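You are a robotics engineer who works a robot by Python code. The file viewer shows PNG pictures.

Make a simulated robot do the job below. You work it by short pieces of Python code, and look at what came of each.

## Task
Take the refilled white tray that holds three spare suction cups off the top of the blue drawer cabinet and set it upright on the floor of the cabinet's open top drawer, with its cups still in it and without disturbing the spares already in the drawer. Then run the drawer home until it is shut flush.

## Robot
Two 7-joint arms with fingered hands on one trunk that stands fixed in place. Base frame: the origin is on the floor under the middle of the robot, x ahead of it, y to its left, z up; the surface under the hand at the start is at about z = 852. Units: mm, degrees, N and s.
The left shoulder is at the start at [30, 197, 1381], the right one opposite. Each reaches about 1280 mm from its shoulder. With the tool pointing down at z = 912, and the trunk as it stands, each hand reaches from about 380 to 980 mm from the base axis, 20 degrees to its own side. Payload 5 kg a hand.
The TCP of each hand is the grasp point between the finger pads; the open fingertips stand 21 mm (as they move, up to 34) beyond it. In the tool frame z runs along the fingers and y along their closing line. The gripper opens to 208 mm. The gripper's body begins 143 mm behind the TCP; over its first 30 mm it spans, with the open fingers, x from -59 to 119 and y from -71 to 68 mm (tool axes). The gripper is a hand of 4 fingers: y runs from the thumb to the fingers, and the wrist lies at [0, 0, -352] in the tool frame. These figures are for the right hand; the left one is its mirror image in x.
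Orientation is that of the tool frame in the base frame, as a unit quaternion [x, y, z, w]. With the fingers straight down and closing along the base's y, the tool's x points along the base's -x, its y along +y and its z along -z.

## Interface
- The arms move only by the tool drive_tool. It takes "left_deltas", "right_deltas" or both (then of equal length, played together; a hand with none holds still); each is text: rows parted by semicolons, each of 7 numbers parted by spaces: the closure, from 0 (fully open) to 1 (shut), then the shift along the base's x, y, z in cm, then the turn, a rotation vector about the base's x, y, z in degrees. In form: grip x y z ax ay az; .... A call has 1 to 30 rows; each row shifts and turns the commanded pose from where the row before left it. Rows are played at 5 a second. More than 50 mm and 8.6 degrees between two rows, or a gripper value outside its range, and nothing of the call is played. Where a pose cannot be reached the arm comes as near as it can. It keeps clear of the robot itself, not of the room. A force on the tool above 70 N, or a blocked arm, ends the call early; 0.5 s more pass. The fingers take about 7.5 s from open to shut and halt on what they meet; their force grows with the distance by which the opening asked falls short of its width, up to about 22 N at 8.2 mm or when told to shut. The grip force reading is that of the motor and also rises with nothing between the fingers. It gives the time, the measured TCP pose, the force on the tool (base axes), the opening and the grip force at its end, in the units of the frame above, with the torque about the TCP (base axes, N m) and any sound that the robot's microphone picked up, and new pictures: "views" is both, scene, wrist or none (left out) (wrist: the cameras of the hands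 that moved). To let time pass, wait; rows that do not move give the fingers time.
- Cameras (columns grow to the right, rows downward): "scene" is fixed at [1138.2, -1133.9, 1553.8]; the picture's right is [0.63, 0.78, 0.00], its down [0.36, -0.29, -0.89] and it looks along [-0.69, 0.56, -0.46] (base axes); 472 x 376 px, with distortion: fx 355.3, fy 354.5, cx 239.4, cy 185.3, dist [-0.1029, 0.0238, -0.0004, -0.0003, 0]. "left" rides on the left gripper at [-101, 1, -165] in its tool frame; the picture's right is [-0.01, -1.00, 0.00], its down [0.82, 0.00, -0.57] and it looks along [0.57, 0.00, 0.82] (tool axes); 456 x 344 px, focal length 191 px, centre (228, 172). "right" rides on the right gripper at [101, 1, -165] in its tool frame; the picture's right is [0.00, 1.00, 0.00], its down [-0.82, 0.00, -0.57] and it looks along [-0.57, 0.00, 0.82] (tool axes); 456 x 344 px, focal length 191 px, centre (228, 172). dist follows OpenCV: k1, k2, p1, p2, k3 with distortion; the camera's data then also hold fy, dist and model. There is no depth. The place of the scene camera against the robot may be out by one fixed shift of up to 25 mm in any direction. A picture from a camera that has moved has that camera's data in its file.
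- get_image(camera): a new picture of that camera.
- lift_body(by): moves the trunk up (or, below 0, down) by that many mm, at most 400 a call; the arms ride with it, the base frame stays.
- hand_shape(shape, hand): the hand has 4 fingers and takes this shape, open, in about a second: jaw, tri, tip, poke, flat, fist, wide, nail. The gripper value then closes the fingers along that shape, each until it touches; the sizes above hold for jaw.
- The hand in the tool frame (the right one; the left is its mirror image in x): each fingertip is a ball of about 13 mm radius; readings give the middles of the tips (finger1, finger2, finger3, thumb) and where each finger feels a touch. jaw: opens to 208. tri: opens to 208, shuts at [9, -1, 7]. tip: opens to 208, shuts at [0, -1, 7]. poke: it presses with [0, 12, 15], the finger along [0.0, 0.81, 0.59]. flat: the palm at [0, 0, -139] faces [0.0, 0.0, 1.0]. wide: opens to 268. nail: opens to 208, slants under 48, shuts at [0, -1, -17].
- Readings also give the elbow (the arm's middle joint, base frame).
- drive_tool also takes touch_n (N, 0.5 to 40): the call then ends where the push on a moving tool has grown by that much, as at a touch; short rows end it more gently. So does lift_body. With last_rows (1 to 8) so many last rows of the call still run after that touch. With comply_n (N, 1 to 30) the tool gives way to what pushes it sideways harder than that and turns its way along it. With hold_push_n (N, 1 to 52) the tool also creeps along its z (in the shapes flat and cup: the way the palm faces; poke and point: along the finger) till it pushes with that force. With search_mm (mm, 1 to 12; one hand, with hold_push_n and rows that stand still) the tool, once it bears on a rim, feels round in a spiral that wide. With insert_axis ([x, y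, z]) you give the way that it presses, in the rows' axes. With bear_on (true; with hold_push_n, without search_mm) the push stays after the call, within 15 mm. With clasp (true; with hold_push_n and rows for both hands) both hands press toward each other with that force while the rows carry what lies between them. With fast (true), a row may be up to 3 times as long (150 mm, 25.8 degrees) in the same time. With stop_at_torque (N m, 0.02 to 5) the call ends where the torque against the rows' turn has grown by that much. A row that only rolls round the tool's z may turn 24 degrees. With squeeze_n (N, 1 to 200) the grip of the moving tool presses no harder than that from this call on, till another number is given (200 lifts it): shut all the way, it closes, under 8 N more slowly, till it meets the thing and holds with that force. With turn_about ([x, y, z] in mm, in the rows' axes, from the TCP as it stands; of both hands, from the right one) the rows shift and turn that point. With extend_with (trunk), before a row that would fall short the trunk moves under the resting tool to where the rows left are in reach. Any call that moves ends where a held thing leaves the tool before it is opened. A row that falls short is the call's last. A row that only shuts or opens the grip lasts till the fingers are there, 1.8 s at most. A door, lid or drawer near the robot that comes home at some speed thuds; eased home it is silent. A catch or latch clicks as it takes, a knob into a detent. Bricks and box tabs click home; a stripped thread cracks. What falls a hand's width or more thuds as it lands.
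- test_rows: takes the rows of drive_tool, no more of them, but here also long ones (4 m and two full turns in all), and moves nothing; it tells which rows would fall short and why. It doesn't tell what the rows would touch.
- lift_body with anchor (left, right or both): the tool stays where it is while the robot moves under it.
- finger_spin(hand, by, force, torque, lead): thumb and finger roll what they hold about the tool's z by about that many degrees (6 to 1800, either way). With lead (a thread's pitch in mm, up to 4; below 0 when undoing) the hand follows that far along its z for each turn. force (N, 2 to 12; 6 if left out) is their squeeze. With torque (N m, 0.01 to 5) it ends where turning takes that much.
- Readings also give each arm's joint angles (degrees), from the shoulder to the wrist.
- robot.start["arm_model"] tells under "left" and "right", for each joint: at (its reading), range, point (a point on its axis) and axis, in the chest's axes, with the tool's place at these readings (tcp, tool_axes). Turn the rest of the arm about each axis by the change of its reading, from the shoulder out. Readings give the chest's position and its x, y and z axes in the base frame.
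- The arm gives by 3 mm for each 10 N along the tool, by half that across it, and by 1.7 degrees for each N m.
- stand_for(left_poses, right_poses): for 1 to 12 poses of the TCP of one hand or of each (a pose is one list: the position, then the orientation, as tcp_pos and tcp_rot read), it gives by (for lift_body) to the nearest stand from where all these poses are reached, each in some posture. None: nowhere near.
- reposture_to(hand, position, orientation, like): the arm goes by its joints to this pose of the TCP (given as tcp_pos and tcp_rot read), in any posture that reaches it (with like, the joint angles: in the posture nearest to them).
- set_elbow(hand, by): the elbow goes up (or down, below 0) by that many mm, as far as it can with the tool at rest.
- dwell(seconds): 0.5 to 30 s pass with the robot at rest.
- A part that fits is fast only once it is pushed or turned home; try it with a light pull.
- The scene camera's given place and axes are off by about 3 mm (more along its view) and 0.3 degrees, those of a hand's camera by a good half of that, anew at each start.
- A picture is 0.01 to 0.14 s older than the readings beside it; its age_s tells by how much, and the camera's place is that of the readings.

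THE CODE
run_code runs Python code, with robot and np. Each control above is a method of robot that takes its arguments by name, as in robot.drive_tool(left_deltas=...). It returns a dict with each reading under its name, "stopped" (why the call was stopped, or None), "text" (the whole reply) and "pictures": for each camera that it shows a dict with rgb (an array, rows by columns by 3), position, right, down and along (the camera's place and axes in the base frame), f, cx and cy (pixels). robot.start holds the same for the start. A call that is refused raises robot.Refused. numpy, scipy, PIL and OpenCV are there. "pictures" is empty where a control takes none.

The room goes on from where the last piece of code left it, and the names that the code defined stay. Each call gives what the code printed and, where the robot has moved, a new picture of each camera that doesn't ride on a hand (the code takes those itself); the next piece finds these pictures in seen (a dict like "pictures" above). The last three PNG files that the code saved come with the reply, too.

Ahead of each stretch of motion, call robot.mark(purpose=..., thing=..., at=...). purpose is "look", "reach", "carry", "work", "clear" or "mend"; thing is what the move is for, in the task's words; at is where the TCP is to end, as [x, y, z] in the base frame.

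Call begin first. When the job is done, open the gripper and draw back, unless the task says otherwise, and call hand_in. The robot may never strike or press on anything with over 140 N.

Request:
begin()

```text
The code runs in /workdir/runs/start0.
t: 0.0
left_tcp_pos: [651.7, -45.4, 1261.8]
left_tcp_rot: [0.0, 1.0, 0.001, -0.001]
left_ft_force: [0.5, 0.8, -0.3]
left_ft_torque: [-0.01, -0.02, -0.02]
left_grip_width: 208.2
left_grip_force: 0.1
left_shape: jaw
left_fingertips: [[-37.3, 116.7, 8.5], [-0.4, 117.1, 7.9], [37.4, 116.8, 8.0], [0.2, -120.5, 5.7]]
left_joint angles: [-41.0, 36.3, -21.0, 91.9, -7.0, 61.7, 116.7]
left_elbow: [277.4, 138.5, 1787.3]
right_tcp_pos: [486.1, -582.6, 1168.6]
right_tcp_rot: [-0.001, 1.0, 0.001, -0.001]
right_ft_force: [-0.1, -0.2, -1.0]
right_ft_torque: [0.0, 0.01, 0.01]
right_grip_width: 207.7
right_grip_force: 0.2
right_shape: jaw
right_fingertips: [[36.9, 115.8, 9.3], [-0.7, 115.7, 9.3], [-36.2, 115.9, 8.9], [0.4, -119.2, 5.7]]
right_joint angles: [30.9, 12.6, -4.2, 108.3, -20.6, 49.0, -112.7]
right_elbow: [153.5, -424.0, 1784.1]
trunk travel left (down, up): [-233.0, 257.0]
chest position: [4.4, -2.2, 1377.6]
chest axes: [[1.0, 0.0002, -0.0033], [-0.0002, 1.0, 0.002], [0.0033, -0.002, 1.0]]
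at 0 s; pictures: scene
```

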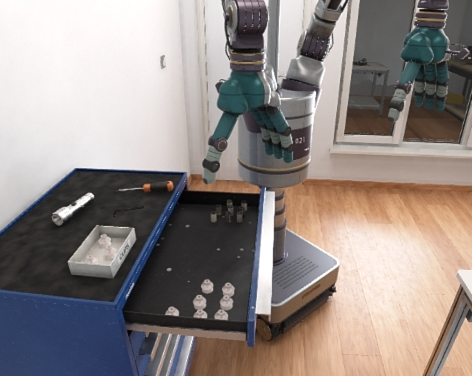

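```python
from PIL import Image
import cv2, json
print(robot.start.keys())
print(robot.start['arm_model'])
def save(p,name,s=3):
    im=Image.fromarray(p['rgb']); im=im.resize((im.width*s,im.height*s),Image.LANCZOS); im.save(name)
P={}
for c in ['scene','left','right']:
    r=robot.get_image(camera=c)
    print(r.keys() , r['text'])
    p=r['pictures'][c]; P[c]=p
    print({k:v for k,v in p.items() if k!='rgb'})
    save(p,c+'.png')
```

```text
dict_keys(['stopped', 'text', 't', 'left_tcp_pos', 'left_tcp_rot', 'left_ft_force', 'left_ft_torque', 'left_grip_width', 'left_grip_force', 'left_shape', 'left_fingertips', 'left_joint angles', 'left_elbow', 'right_tcp_pos', 'right_tcp_rot', 'right_ft_force', 'right_ft_torque', 'right_grip_width', 'right_grip_force', 'right_shape', 'right_fingertips', 'right_joint angles', 'right_elbow', 'trunk travel left (down, up)', 'chest position', 'chest axes', 'pictures', 'arm_model'])
{'left': {'at': [-40.99, 36.29, -20.95, 91.9, -7.02, 61.69, 116.74], 'range': [[-129.0, 129.0], [-84.0, 118.0], [-147.0, 147.0], [2.0, 147.0], [-164.0, 164.0], [-115.0, 115.0], [-172.0, 172.0]], 'point': [[26.0, 138.3, -165.7], [25.5, 199.7, 1.4], [89.2, 187.3, 129.4], [272.5, 141.1, 409.2], [404.2, 80.6, 380.8], [641.2, -38.8, 240.1], [641.6, -39.0, 170.1]], 'axis': [[-0.0031, 0.3448, 0.9387], [0.6567, 0.7086, -0.2581], [-0.4439, 0.0865, -0.8919], [0.3953, 0.9122, -0.1083], [-0.789, 0.3975, 0.4685], [0.4498, 0.8931, -0.0003], [-0.0057, 0.0032, 1.0]], 'slides': [False, False, False, False, False, False, False], 'tcp': [643.2, -39.9, -112.1], 'tool_axes': [[-1.0, -0.0002, -0.0057], [-0.0002, 1.0, -0.0032], [0.0057, -0.0032, -1.0]]}, 'right': {'at': [30.87, 12.63, -4.24, 108.32, -20.55, 49.04, -112.75], 'range': [[-129.0, 129.0], [-84.0, 118.0], [-147.0, 147.0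], [2.0, 147.0], [-164.0, 164.0], [-115.0, 115.0], [-172.0, 172.0]], 'point': [[26.0, -133.4, -165.1], [25.4, -194.1, 2.2], [52.0, -256.9, 128.5], [148.3, -423.3, 406.1], [265.6, -488.9, 344.7], [475.8, -577.2, 149.3], [476.2, -577.4, 79.3]], 'axis': [[0.0031, 0.341, -0.9401], [0.5121, 0.8069, 0.2944], [0.1848, -0.4382, 0.8797], [0.5728, 0.7754, 0.2659], [0.7001, -0.2939, -0.6508], [0.3866, 0.9222, -0.0006], [0.0056, -0.003, -1.0]], 'slides': [False, False, False, False, False, False, False], 'tcp': [477.7, -578.2, -202.8], 'tool_axes': [[-1.0, -0.0001, -0.0056], [-0.0001, 1.0, -0.003], [0.0056, -0.003, -1.0]]}}
dict_keys(['stopped', 'text', 'taken', 'pictures']) taken
{'position': array([ 1138.2, -1133.9,  1553.8]), 'right': array([0.6316, 0.7753, 0.    ]), 'down': array([ 0.356 , -0.2901, -0.8883]), 'along': array([-0.6887,  0.5611, -0.4592]), 'f': 355.3, 'cx': 239.4, 'cy': 185.3, 'fy': 354.5, 'dist': array([-0.1029,  0.0238, -0.0004, -0.0003,  0.    ]), 'model': 'radial', 'age_s': 0.032}
dict_keys(['stopped', 'text', 'taken', 'pictures']) taken
{'position': array([ 752.1,  -45.3, 1426.4]), 'right': array([ 4.4e-03, -1.0e+00, -7.0e-04]), 'down': array([-0.8192, -0.004 ,  0.5734]), 'along': array([-0.5734, -0.0019, -0.8192]), 'f': 191.0, 'cx': 228.0, 'cy': 172.0, 'age_s': 0.041}
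dict_keys(['stopped', 'text', 'taken', 'pictures']) taken
{'position': array([ 385.7, -582.5, 1334.3]), 'right': array([4.3e-03, 1.0e+00, 2.0e-04]), 'down': array([ 0.8201, -0.0036,  0.5723]), 'along': array([ 0.5723, -0.0023, -0.8201]), 'f': 191.0, 'cx': 228.0, 'cy': 172.0, 'age_s': 0.035}
at 0 s; pictures: scene.png, left.png, right.png
```

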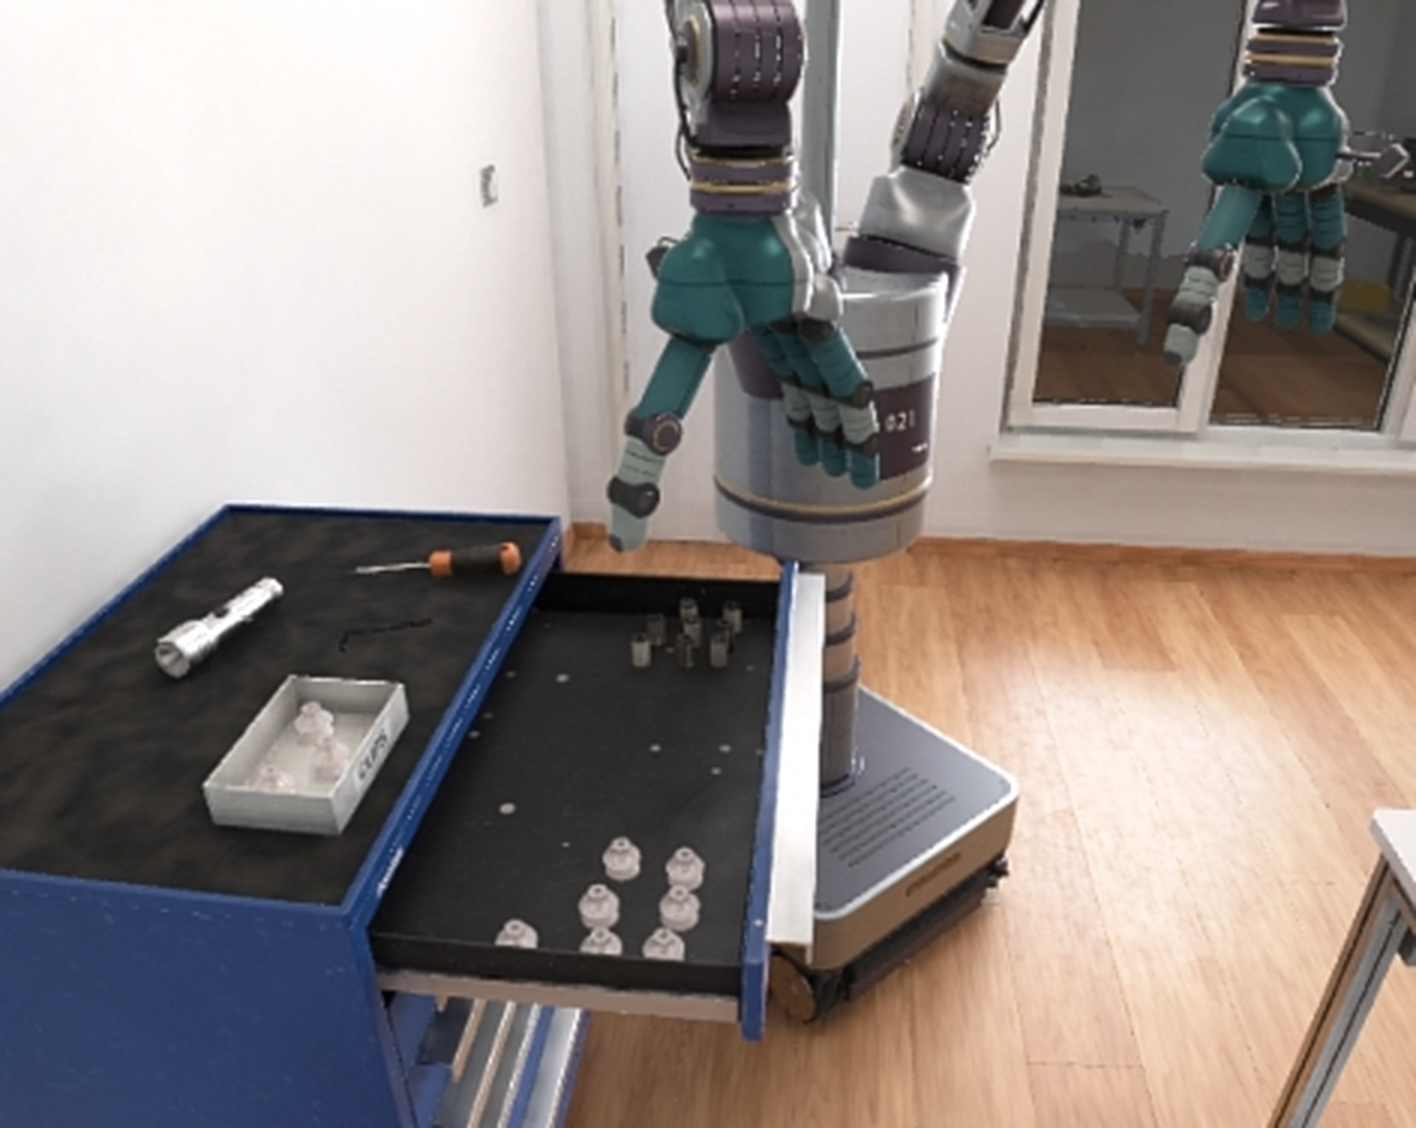

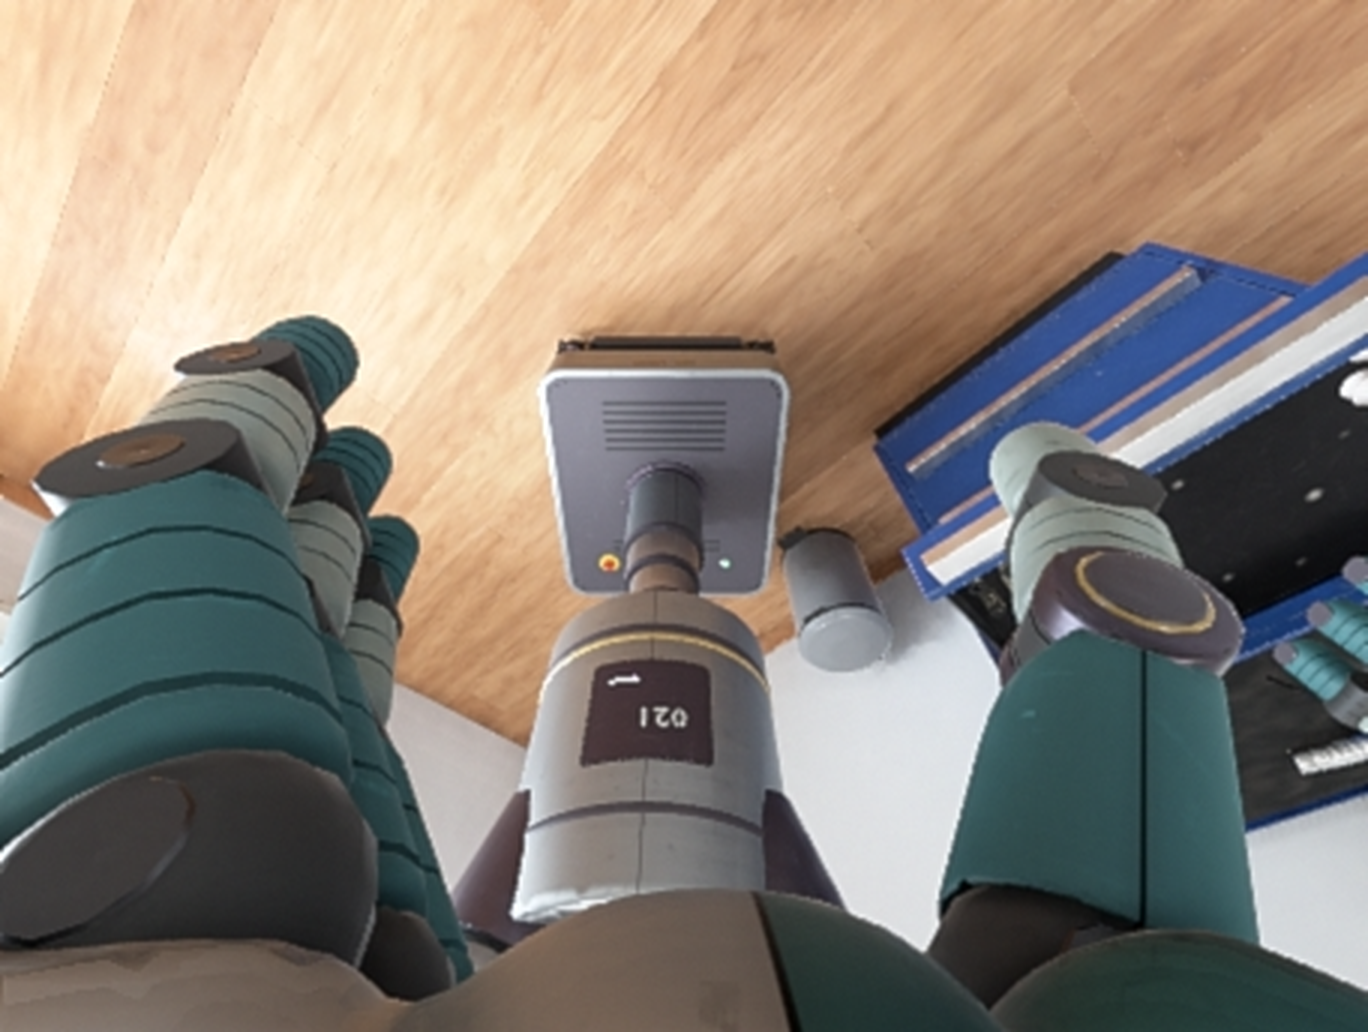

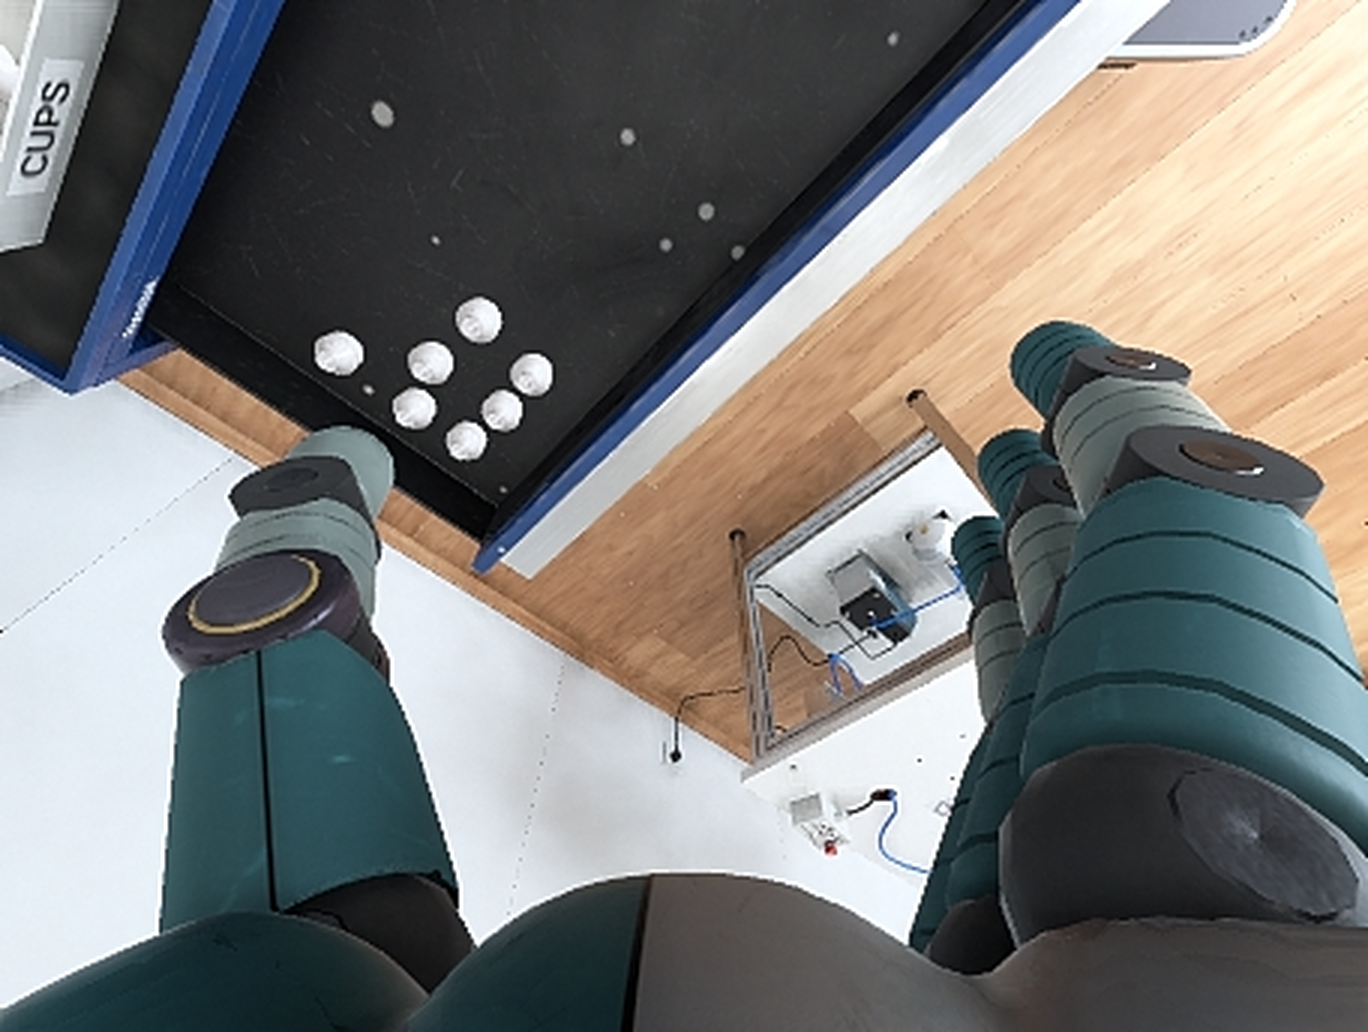

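```python
def avg(c,n=6):
    ims=[]
    for i in range(n):
        p=robot.get_image(camera=c)['pictures'][c]; ims.append(p['rgb'].astype(float))
    p=dict(p); p['rgb']=np.mean(ims,0).round().astype(np.uint8); return p
S0=avg('scene'); R0=avg('right'); L0=avg('left')
from PIL import ImageDraw
def crop(p,box,s,name,gamma=1.0,marks=None,step=10):
    x0,y0,x1,y1=box
    a=(255*(p['rgb']/255.)**gamma).astype(np.uint8)
    im=Image.fromarray(a).crop(box).resize(((x1-x0)*s,(y1-y0)*s),Image.BICUBIC)
    d=ImageDraw.Draw(im)
    for x in range((x0//step+1)*step,x1,step):
        X=(x-x0+.5)*s; d.line([X,0,X,8],fill=(255,255,0)); d.text((X+2,8),str(x),fill=(255,0,0))
        for y in range((y0//step+1)*step,y1,step):
            Y=(y-y0+.5)*s; d.ellipse([X-1,Y-1,X+1,Y+1],fill=(0,255,0))
    for y in range((y0//step+1)*step,y1,step):
        Y=(y-y0+.5)*s; d.line([0,Y,8,Y],fill=(255,255,0)); d.text((10,Y-4),str(y),fill=(255,0,0))
    if marks is not None:
        for m in marks:
            X=(m[0]-x0+.5)*s;Y=(m[1]-y0+.5)*s
            d.line([X-5,Y,X+5,Y],fill=(255,0,255)); d.line([X,Y-5,X,Y+5],fill=(255,0,255))
    im.save(name)
def ray(p,uv):
    K=np.array([[p['f'],0,p['cx']],[0,p.get('fy',p['f']),p['cy']],[0,0,1]])
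    d=np.array(p.get('dist',np.zeros(5)),float)
    n=cv2.undistortPoints(np.array([[uv]],float),K,d)[0,0]
    v=p['right']*n[0]+p['down']*n[1]+p['along']; return np.array(p['position'],float),v/np.linalg.norm(v)
def proj(p,X):
    X=np.array(X,float)-p['position']; c=np.array([X@p['right'],X@p['down'],X@p['along']])
    K=np.array([[p['f'],0,p['cx']],[0,p.get('fy',p['f']),p['cy']],[0,0,1]])
    d=np.array(p.get('dist',np.zeros(5)),float)
    return cv2.projectPoints(c[None],np.zeros(3),np.zeros(3),K,d)[0][0,0]
def onz(p,uv,z):
    o,v=ray(p,uv); return o+v*(z-o[2])/v[2]
def tri(*obs):
    A=np.zeros((3,3));b=np.zeros(3);rs=[]
    for p,uv in obs:
        o,v=ray(p,uv);M=np.eye(3)-np.outer(v,v);A+=M;b+=M@o;rs.append((o,M))
    X=np.linalg.solve(A,b); return X.round(1),[round(float(np.linalg.norm(M@(X-o))),1) for o,M in rs]
from scipy.spatial.transform import Rotation as Rot
st=robot.start
tips=[]
for h in ['left','right']:
    R=Rot.from_quat(st[h+'_tcp_rot'])
    for t in st[h+'_fingertips']:
        tips.append(proj(S0,np.array(st[h+'_tcp_pos'])+R.apply(t)))
print(tips)
crop(S0,(50,205,170,320),10,'a.png')
crop(S0,(110,170,290,355),7,'b.png',gamma=.7)
crop(S0,(190,80,460,200),5,'c.png',marks=tips)
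```

```text
[array([437.71444379, 111.40823631]), array([427.05397309, 108.69060265]), array([416.37997386, 106.26083014]), array([391.02930531, 120.57986413]), array([267.58705757, 154.80474723]), array([276.68581308, 158.77254943]), array([285.78692787, 162.55250668]), array([208.03947877, 181.18569405])]
at 0 s; pictures: a.png, b.png, c.png
```

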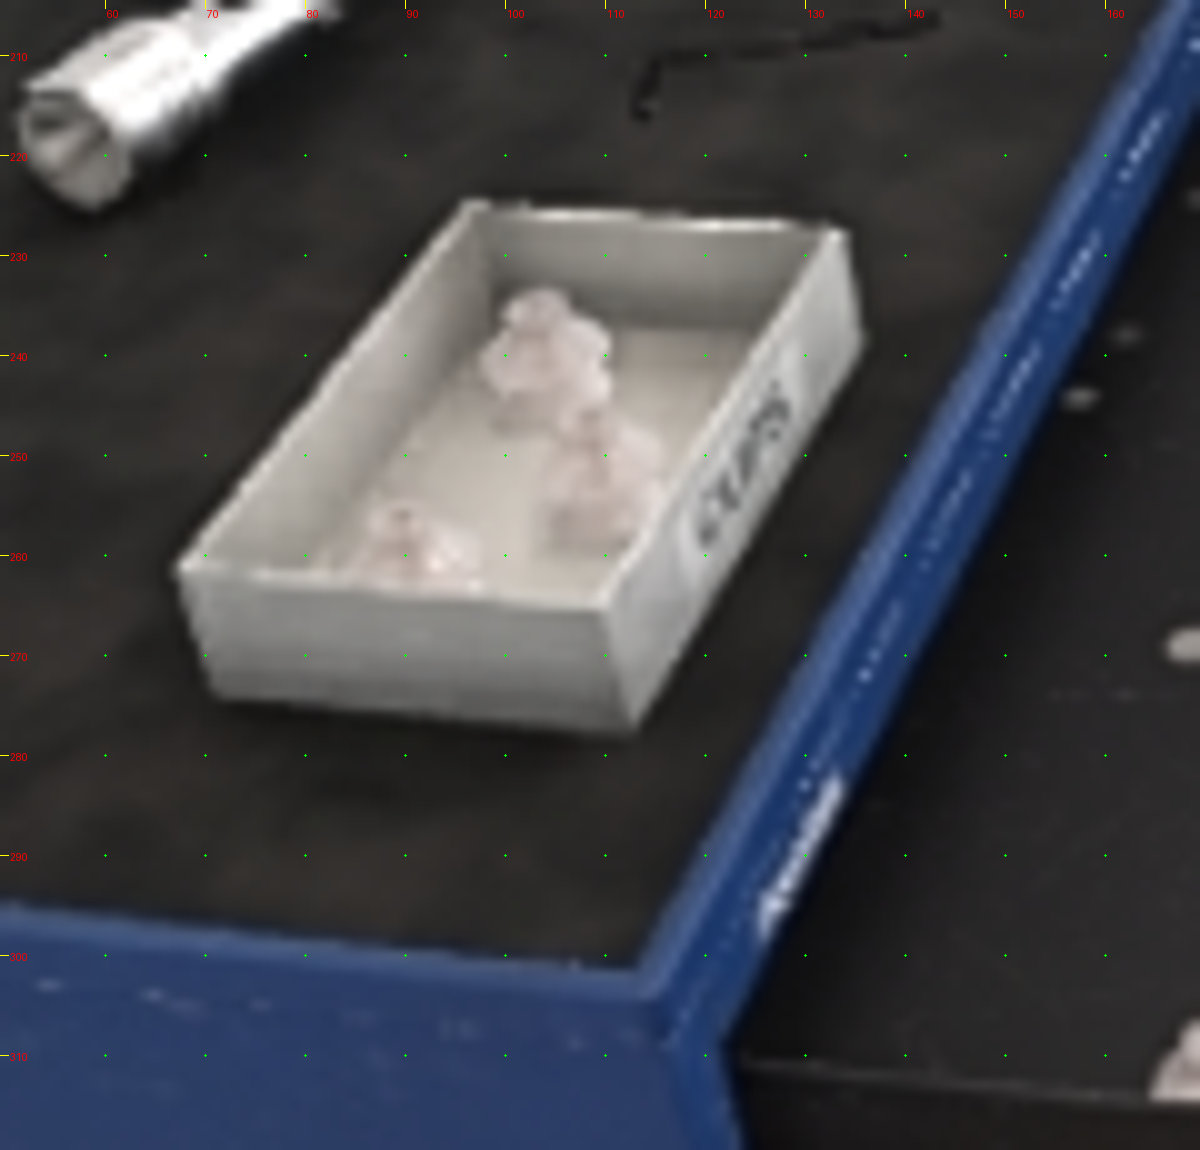

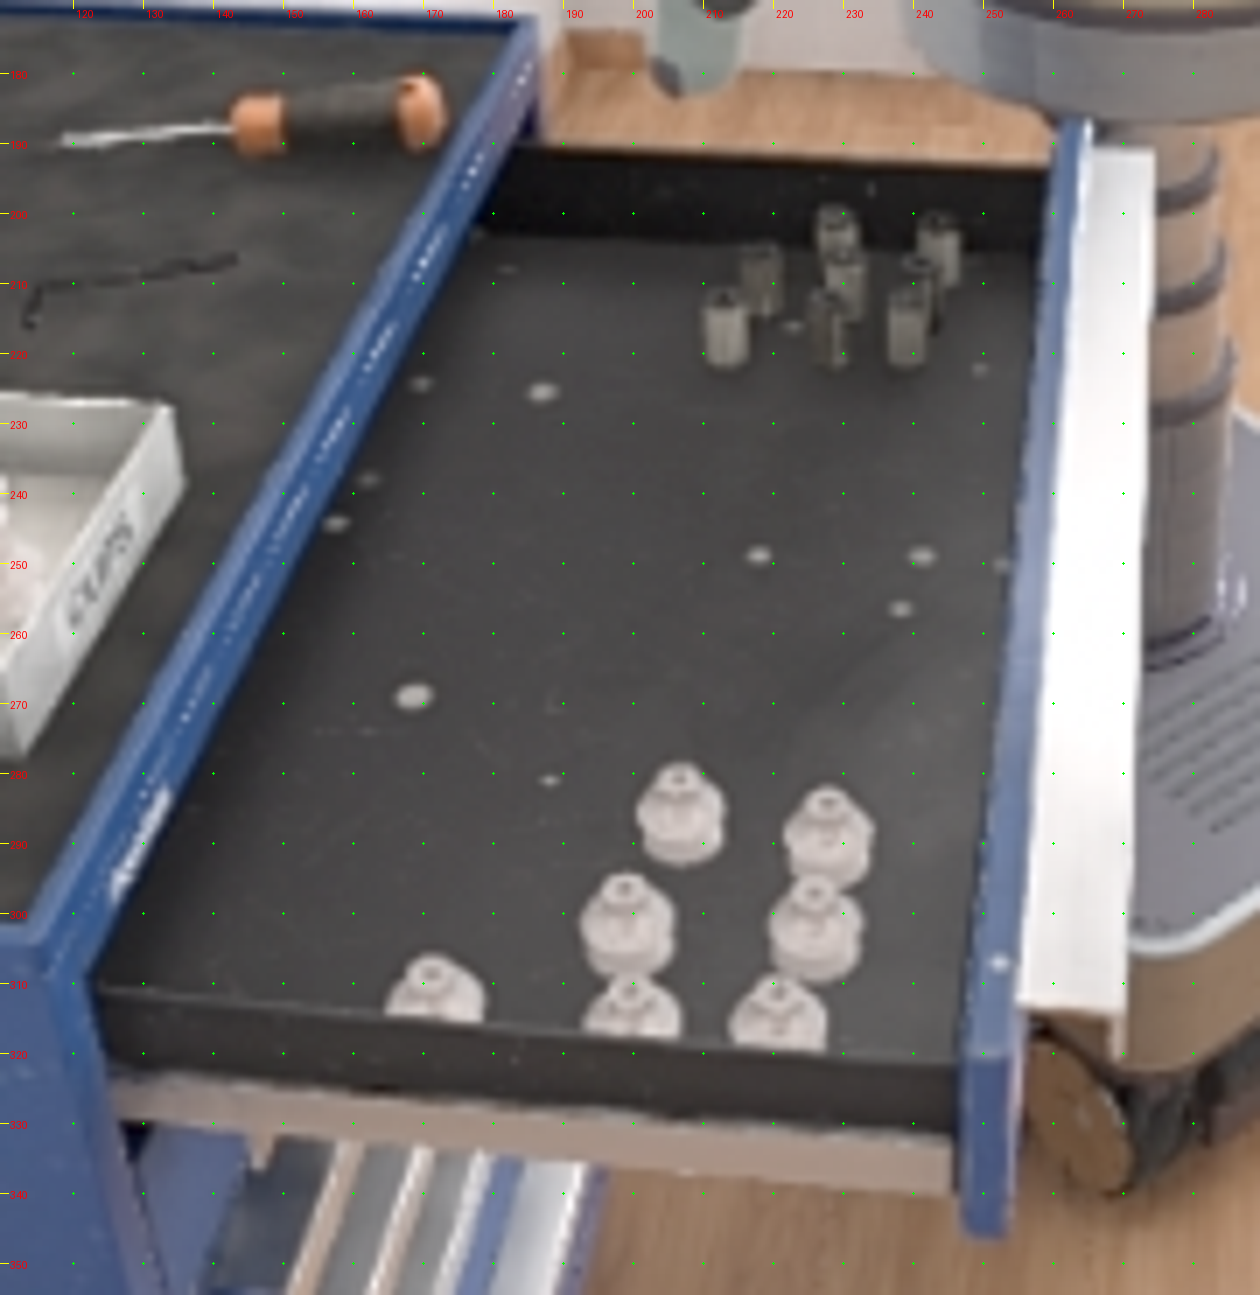

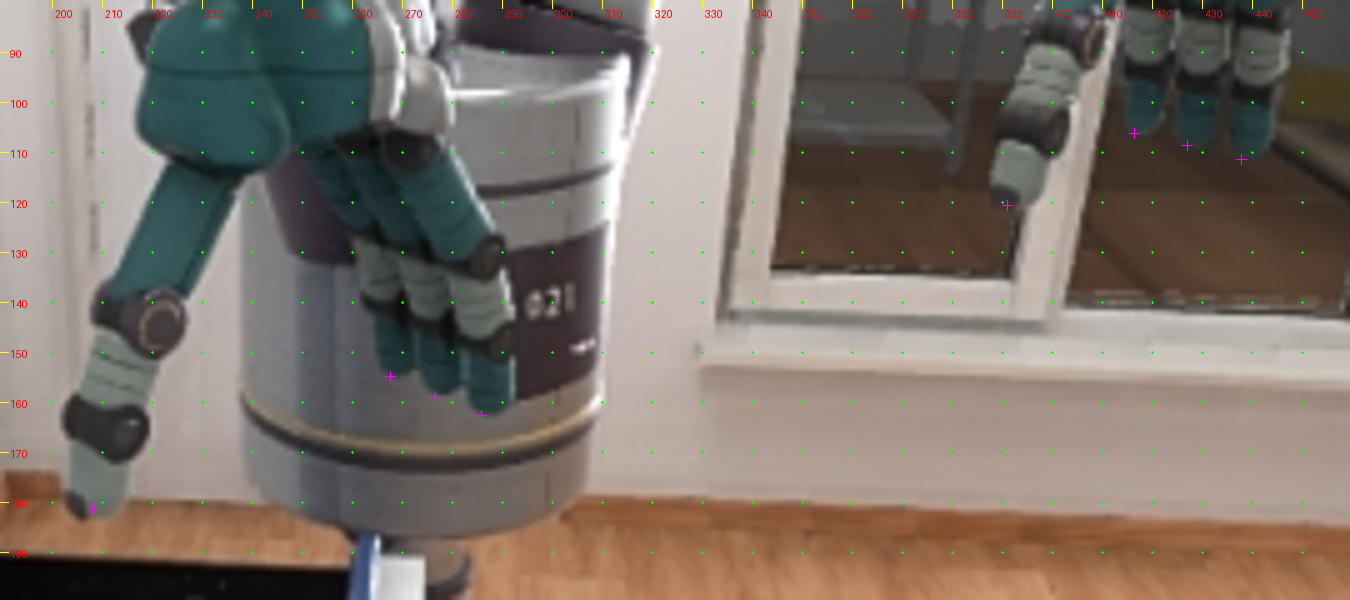

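```python
crop(R0,(0,0,160,150),8,'a.png',gamma=.7)
crop(R0,(100,0,320,210),6,'b.png',gamma=.7)
crop(L0,(280,70,456,290),6,'c.png',gamma=.7)
```

```text
at 0 s; pictures: a.png, b.png, c.png
```

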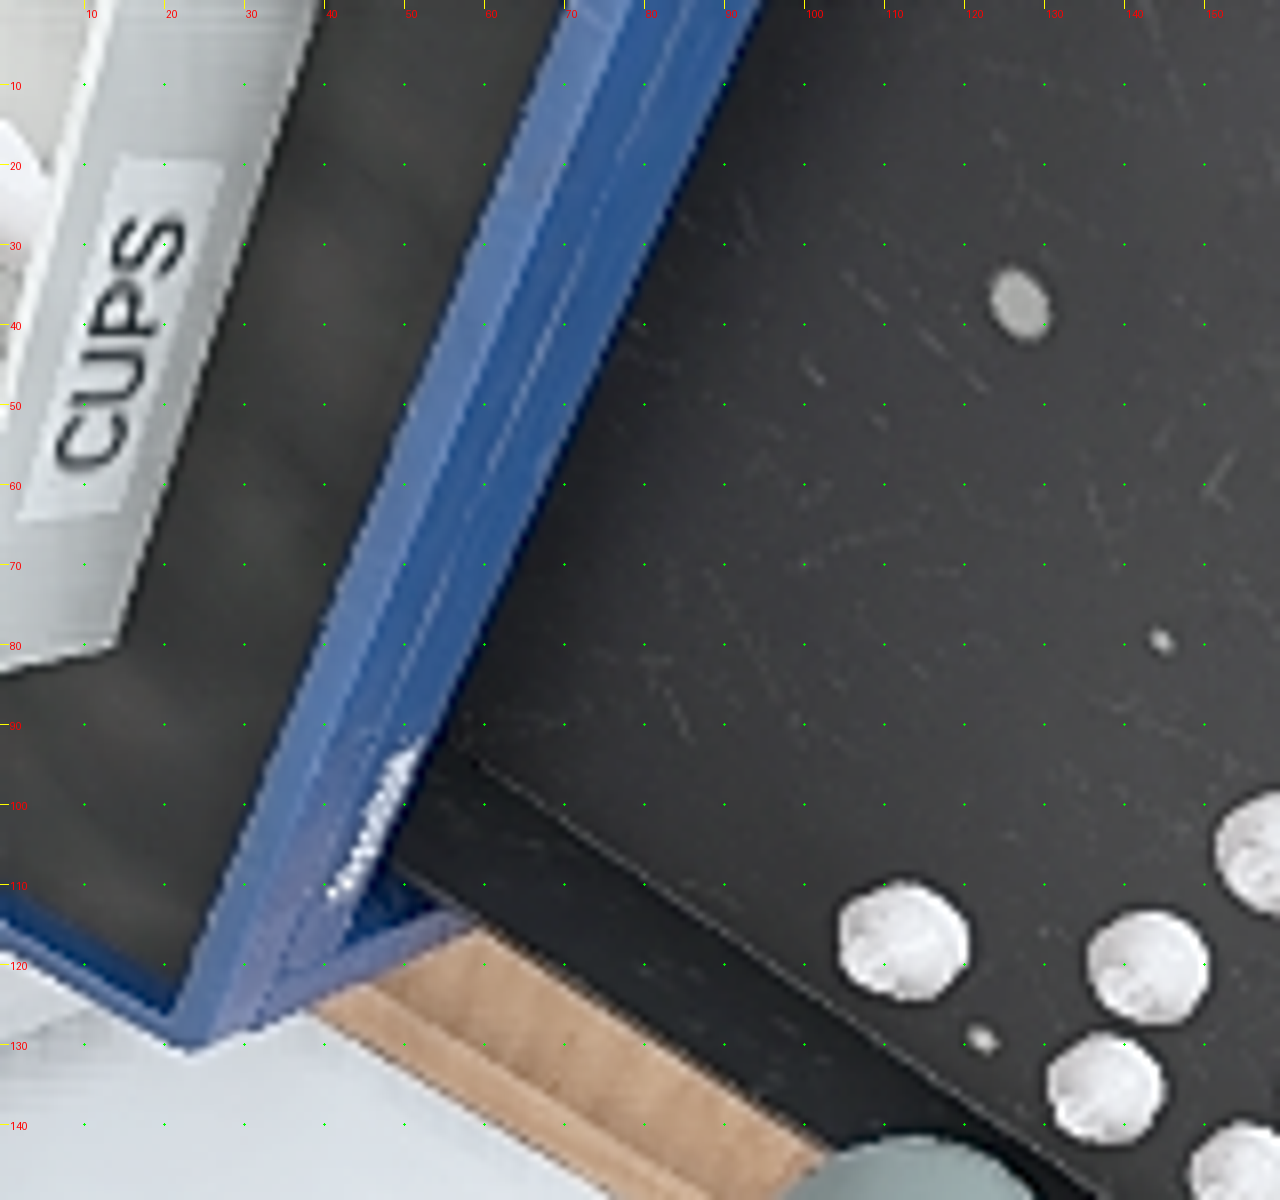

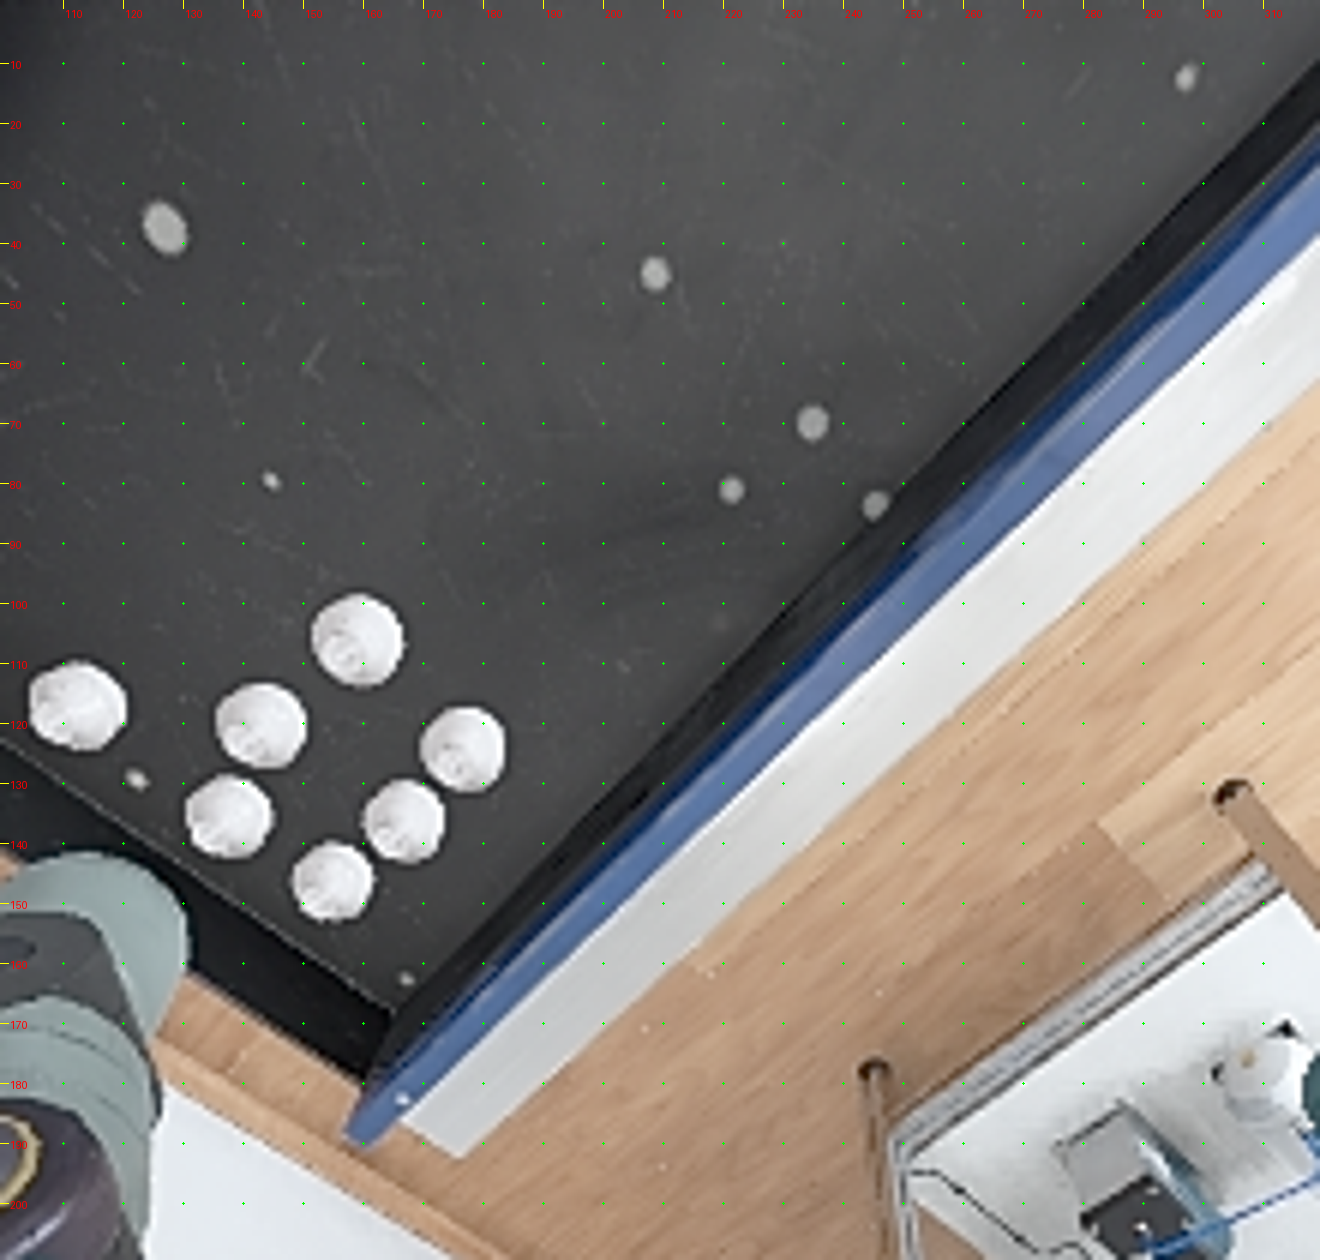

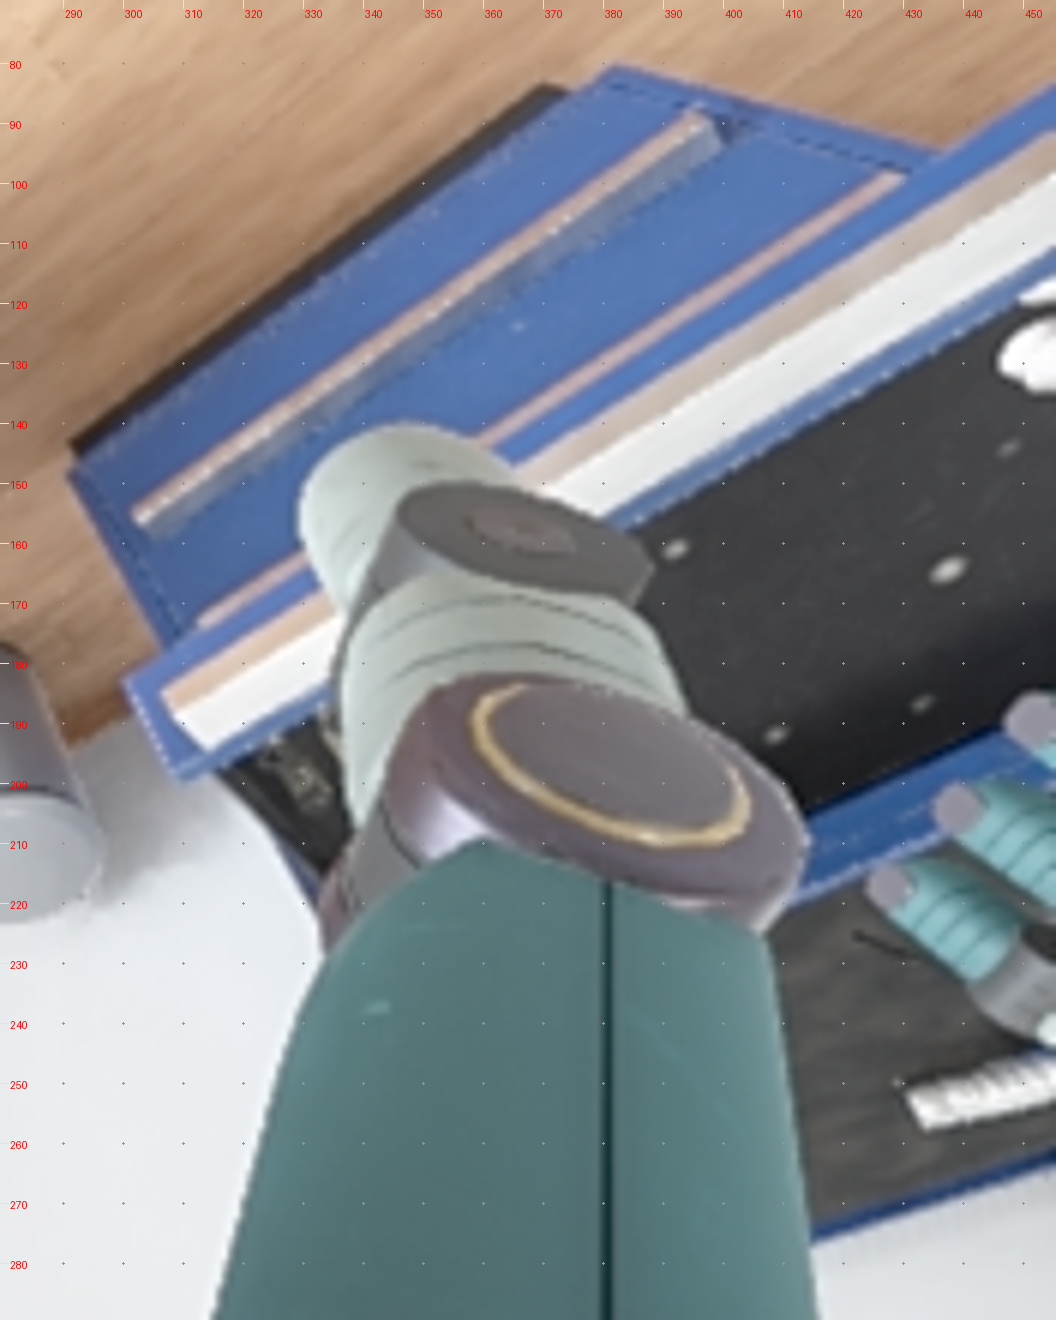

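```python
from scipy.optimize import least_squares
F={'A':dict(s=(168.6,269.0),r=(127,37.4),l=(437.4,164.3)),
'B':dict(s=(188,281),r=(144.6,79.5),l=(447.7,144)),
'C':dict(s=(218,248.8),r=(208.6,45),l=(392,161)),
'D':dict(s=(241.2,248.9),r=(235,69.8)),
'E':dict(s=(238.2,256.5),r=(221.3,81)),
'G':dict(s=(249.6,222.3),r=(297,12.3)),
'fs':dict(s=(252.4,307),r=(166.6,182.6)),
'hc':dict(s=(270,313.8),r=(176,192.6)),
'tb':dict(s=(113,277.7),r=(14,80.3)),
'cc':dict(s=(115,304),r=(24,131)),
'hf':dict(s=(274.3,191),l=(308,188.5))}
tipobs=[(439.8,106.8),(428.8,104.2),(418.3,102),(393,116.5),(268.5,150.3),(277.8,154),(287.5,157.8),(208.7,177.3)]
tipX=[]
for h in ['left','right']:
    R=Rot.from_quat(st[h+'_tcp_rot'])
    for t in st[h+'_fingertips']: tipX.append(np.array(st[h+'_tcp_pos'])+R.apply(t))
def adj(p,d):
    q=dict(p); R=Rot.from_rotvec(np.radians(d[3:6])); q['position']=p['position']+d[:3]
    for k in ['right','down','along']: q[k]=R.apply(p[k])
    return q
cams0={'s':S0,'r':dict(R0,cx=227.5,cy=171.5),'l':dict(L0,cx=227.5,cy=171.5)}
names=list(F)
X0=[tri(*[(cams0[c],uv) for c,uv in F[n].items()])[0] for n in names]
def res(x):
    c={'s':adj(cams0['s'],x[:6]),'r':adj(cams0['r'],x[6:12]),'l':adj(cams0['l'],x[12:18])}
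    r=list(x[:3]/14)+list(x[3:6]/.25)+list(x[6:9]/1.5)+list(x[9:12]/.2)+list(x[12:15]/1.5)+list(x[15:18]/.2)
    for i,n in enumerate(names):
        for k,uv in F[n].items(): r+=list((proj(c[k],x[18+3*i:21+3*i])-uv)/.4)
    for X,uv in zip(tipX,tipobs): r+=list((proj(c['s'],X)-uv)/.7)
    zs=x[18:].reshape(-1,3)[:6,2]; r+=list((zs-zs.mean())/.5)
    return np.array(r)
sol=least_squares(res,np.r_[np.zeros(18),np.ravel(X0)])
x=sol.x; print(x[:18].round(2),sol.cost)
for i,n in enumerate(names): print(n,x[18+3*i:21+3*i].round(1))
dS=x[:6].copy(); S=adj(S0,dS); Rc=adj(cams0['r'],x[6:12]); Lc=adj(cams0['l'],x[12:18])
```

```text
[ -4.18  -0.3  -12.3   -0.14  -0.02  -0.06   0.6    0.04   0.52  -0.03
  -0.1    0.04  -0.31   0.35  -0.31   0.14   0.02  -0.1 ] 3.382403289580795
A [ 385.1 -790.5  852.6]
B [ 464.6 -774.   852.8]
C [ 398.6 -622.4  852.7]
D [ 445.3 -566.1  852.7]
E [ 468.3 -597.2  852.7]
G [ 346.3 -447.2  852.7]
fs [ 705.  -747.5  931.1]
hc [ 743.2 -728.9  928.3]
tb [ 447.5 -965.9  960.4]
cc [ 540.5 -997.7  968.9]
hf [ 333.1 -317.8  927.4]
at 0 s; pictures: none, as the robot has not moved
```

```python
zt=960
for n,uv in dict(b1=(71,274),b2=(113,277.7),b3=(135.8,238.8)).items(): print(n,onz(S,uv,zt).round(1))
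# box fit
obs=[((-1,1,1),(67,261.3)),((1,1,1),(110,265.3)),((1,-1,1),(134,227.3)),((-1,-1,1),(96.2,224.6)),((-1,1,0),(71,274)),((1,1,0),(113,277.7)),((1,-1,0),(135.8,238.8))]
def corner(q,s):
    cx,cy,a,W,L,H,z0=q; a=np.radians(a); n=np.array([np.cos(a),np.sin(a),0]); u=np.array([np.sin(a),-np.cos(a),0])
    return np.array([cx,cy,z0])+n*s[0]*W/2+u*s[1]*L/2+np.array([0,0,H*s[2]])
def rr(q):
    r=[proj(S,corner(q,s))-uv for s,uv in obs]; r.append(proj(Rc,corner(q,(1,1,0)))-(14,80.3)); return np.ravel(r)
so=least_squares(rr,[360,-950,45,100,150,40,960]); print(so.x.round(1),so.fun.round(1)); TQ=so.x
print([proj(Rc,corner(TQ,s)).round(1) for s in [(1,-1,0),(1,1,1),(1,-1,1),(1,0,0),(1,0,1)]])
a=onz(Rc,(176,192.6),928); b=onz(Rc,(319,62.5),928); print(a,b,np.degrees(np.arctan2(*(a-b)[1::-1])))
ang=np.radians(45.0); nn=np.array([np.cos(ang),np.sin(ang),0]); uu=np.array([np.sin(ang),-np.cos(ang),0])
def D(X): return np.array([X@uu,X@nn,X[2]]).round(1)
def B(u,n,z): return uu*u+nn*n+np.array([0,0,z])
print('tray',D(corner(TQ,(0,0,0))))
for n,uv,z in [('cab near',(115,304),969),('cab far',(186,172),969),('front near in',(247,320),931),('front near out',(254,320),931),('front far in',(261,186.7),931),('front far out',(265.4,186.7),931),('hc',(270,313.8),928),('hf',(274.3,191),928),('floor far',(180,203.3),852.7),('floor far2',(257,206),852.7),
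  ('fit1',(213.3,220.5),852.7),('fit2',(228,220.5),852.7),('fit3',(239,220.5),852.7),('cup1',(207,289),852.7),('cup2',(228,292.5),852.7),('key',(113.5,216),961),('key2',(143,206.5),961),('torch',(58,225),960)]:
    X=onz(S,uv,z); print(n,X.round(1),D(X))
print(tri((S,(206.6,280.6)),(Rc,(155.5,107))))
```

```text
b1 [  370.  -1043.8   960. ]
b2 [ 446.8 -965.8  960. ]
b3 [ 333.5 -853.5  960. ]
[ 352.2 -948.7   45.1  110.   159.5   39.1  960.3] [ 0.1  0.1  0.  -0.1 -0.1 -0.1  0.   0.1 -0.1 -0.1  0.   0.1  0.1  0.1
 -0.  -0. ]
[array([41., -5.]), array([-8.1, 84.7]), array([ 16.7, -10.6]), array([26.1, 42.1]), array([ 2.9, 42.6])]
[ 743.34728669 -729.05550324  928.        ] [ 424.59238969 -412.80230822  928.        ] -44.774276541224616
tray [ 919.9 -421.8  960.3]
cab near [ 540.6 -997.7  969. ] [1087.7 -323.2  969. ]
cab far [  66.3 -524.5  969. ] [ 417.8 -324.   969. ]
front near in [ 726.  -781.2  931. ] [1065.7  -39.   931. ]
front near out [ 735.6 -769.4  931. ] [1064.2  -23.9  931. ]
front far in [ 282.  -336.8  931. ] [437.6 -38.8 931. ]
front far out [ 292.3 -324.2  931. ] [436.  -22.6 931. ]
hc [ 743.1 -728.6  928. ] [1040.6   10.3  928. ]
hf [ 333.5 -318.3  928. ] [460.9  10.8 928. ]
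floor far [  77.1 -567.9  852.7] [ 456.1 -347.   852.7]
floor far2 [ 279.8 -352.5  852.7] [447.1 -51.4 852.7]
fit1 [ 256.7 -538.8  852.7] [ 562.5 -199.5  852.7]
fit2 [ 289.6 -498.5  852.7] [ 557.3 -147.7  852.7]
fit3 [ 314.3 -468.5  852.7] [ 553.5 -109.   852.7]
cup1 [ 523.1 -750.4  852.7] [ 900.5 -160.7  852.7]
cup2 [ 569.4 -714.3  852.7] [ 907.7 -102.4  852.7]
key [ 180.5 -857.3  961. ] [ 733.8 -478.6  961. ]
key2 [ 185.6 -760.1  961. ] [ 668.7 -406.2  961. ]
torch [  121.4 -1009.8   960. ] [ 799.9 -628.2  960. ]
(array([ 520. , -750.3,  881. ]), [2.1, 2.1])
at 0 s; pictures: none, as the robot has not moved
```

```python
def rows_from(Ps,Rs,G):
    out=[]
    for i in range(1,len(Ps)):
        d=(Ps[i]-Ps[i-1])/10; a=np.degrees((Rs[i]*Rs[i-1].inv()).as_rotvec())
        out.append('%.3f %.3f %.3f %.3f %.3f %.3f %.3f'%(G[i-1],*d,*a))
    return '; '.join(out)
def ease(t): return t*t*(3-2*t)
def bez(C,t):
    C=[np.array(c,float) for c in C]
    while len(C)>1: C=[(1-t)*a+t*b for a,b in zip(C[:-1],C[1:])]
    return C[0]
def path(C,R0_,R1_,n,g):
    tt=np.linspace(0,1,400); pts=np.array([bez(C,t) for t in tt]); L=np.r_[0,np.cumsum(np.linalg.norm(np.diff(pts,axis=0),axis=1))]
    s=ease(np.linspace(0,1,n+1))
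    Ps=[np.array([np.interp(k*L[-1],L,pts[:,j]) for j in range(3)]) for k in s]
    rv=(R1_*R0_.inv()).as_rotvec(); Rs=[Rot.from_rotvec(rv*k)*R0_ for k in s]
    G=[g]*n if np.isscalar(g) else g
    return rows_from(Ps,Rs,G),Ps,Rs
def pose(r,h='right'): return np.array(r[h+'_tcp_pos'],float),Rot.from_quat(r[h+'_tcp_rot'])
def show(r):
    print('\n'.join(l for l in r['text'].split('\n') if not l.startswith('left_') and not l.startswith('chest a')))
Rdown=Rot.from_quat([0,1,0,0]); Rg=Rot.from_euler('z',-44.9,degrees=True)*Rdown
p0,r0=pose(st)
hov=np.array([352.2,-948.7,1075])
rows,Ps,Rs=path([p0,[352.2,-948.7,1169],hov],r0,Rg,16,0.34)
print(robot.test_rows(right_deltas=rows+'; 0.34 0 0 -7.2 0 0 0')['text'])
print(rows)
tilt=lambda a: Rot.from_rotvec(np.radians(a)*uu)*Rg
print(tilt(-30).apply([0,0,1]))
ps=[list(hov)+list(Rg.as_quat()),list(B(730,-181,895))+list(Rg.as_quat()),list(B(751,60,925))+list(tilt(-30).as_quat()),list(B(751,-275,925))+list(tilt(-30).as_quat())]
print(robot.stand_for(right_poses=[[float(v) for v in p] for p in ps])['text'])
```

```text
every row is in reach
right fingertips at the last pose, as now bent (base frame): [[406.0, -840.0, 996.0], [432.0, -866.0, 996.0], [459.0, -892.0, 996.0], [266.0, -1032.0, 1000.0]]
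0.340 -0.163 -0.446 0.000 -0.002 -0.001 -0.506; 0.340 -0.461 -1.260 -0.003 -0.005 -0.002 -1.429; 0.340 -0.716 -1.958 -0.017 -0.008 -0.003 -2.220; 0.340 -0.929 -2.540 -0.046 -0.010 -0.004 -2.879; 0.340 -1.099 -3.004 -0.094 -0.012 -0.005 -3.407; 0.340 -1.226 -3.351 -0.163 -0.013 -0.005 -3.802; 0.340 -1.309 -3.579 -0.257 -0.014 -0.006 -4.066; 0.340 -1.348 -3.686 -0.378 -0.014 -0.006 -4.198; 0.340 -1.342 -3.669 -0.531 -0.014 -0.006 -4.198; 0.340 -1.288 -3.522 -0.720 -0.014 -0.006 -4.066; 0.340 -1.182 -3.231 -0.953 -0.013 -0.005 -3.802; 0.340 -1.013 -2.770 -1.233 -0.012 -0.005 -3.407; 0.340 -0.762 -2.083 -1.534 -0.010 -0.004 -2.879; 0.340 -0.422 -1.155 -1.668 -0.008 -0.003 -2.220; 0.340 -0.122 -0.332 -1.289 -0.005 -0.002 -1.429; 0.340 -0.009 -0.024 -0.474 -0.002 -0.001 -0.506
[-0.35355339 -0.35355339 -0.8660254 ]
by: 0.0
at 0 s; pictures: scene
```

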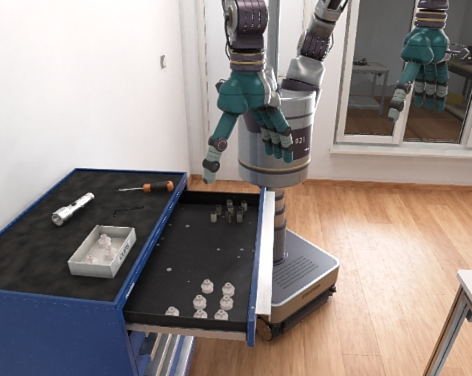

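```python
robot.mark(purpose='reach',thing='white tray with three spare suction cups',at=[352,-949,1003])
r=robot.drive_tool(right_deltas=rows,views='wrist'); show(r)
R1=avg('right',3); R1=dict(R1,cx=227.5,cy=171.5)
mk=[proj(R1,corner(TQ,(a,b,c))) for a in(-1,1) for b in(-1,1) for c in (0,1)]
crop(R1,(70,30,390,330),4,'a.png',marks=mk,step=20)
```

```text
t: 4.5
right_tcp_pos: [349.1, -946.3, 1078.3]
right_tcp_rot: [0.381, 0.924, -0.001, -0.001]
right_ft_force: [-0.6, -0.4, 0.1]
right_ft_torque: [-0.02, -0.03, 0.01]
right_grip_width: 136.4
right_grip_force: 0.0
right_shape: jaw
right_fingertips: [[36.7, 80.6, 7.4], [-0.6, 80.7, 8.3], [-36.5, 81.8, 8.3], [0.2, -84.5, 5.8]]
right_joint angles: [57.3, 35.6, -13.4, 68.1, 0.0, 58.2, -112.2]
right_elbow: [190.4, -573.2, 1632.7]
right joints allow a turn about the tool's z of: [310.0, -70.0]
trunk travel left (down, up): [-233.0, 257.0]
chest position: [4.6, -3.8, 1379.4]
at 4 s; pictures: scene, a.png
```

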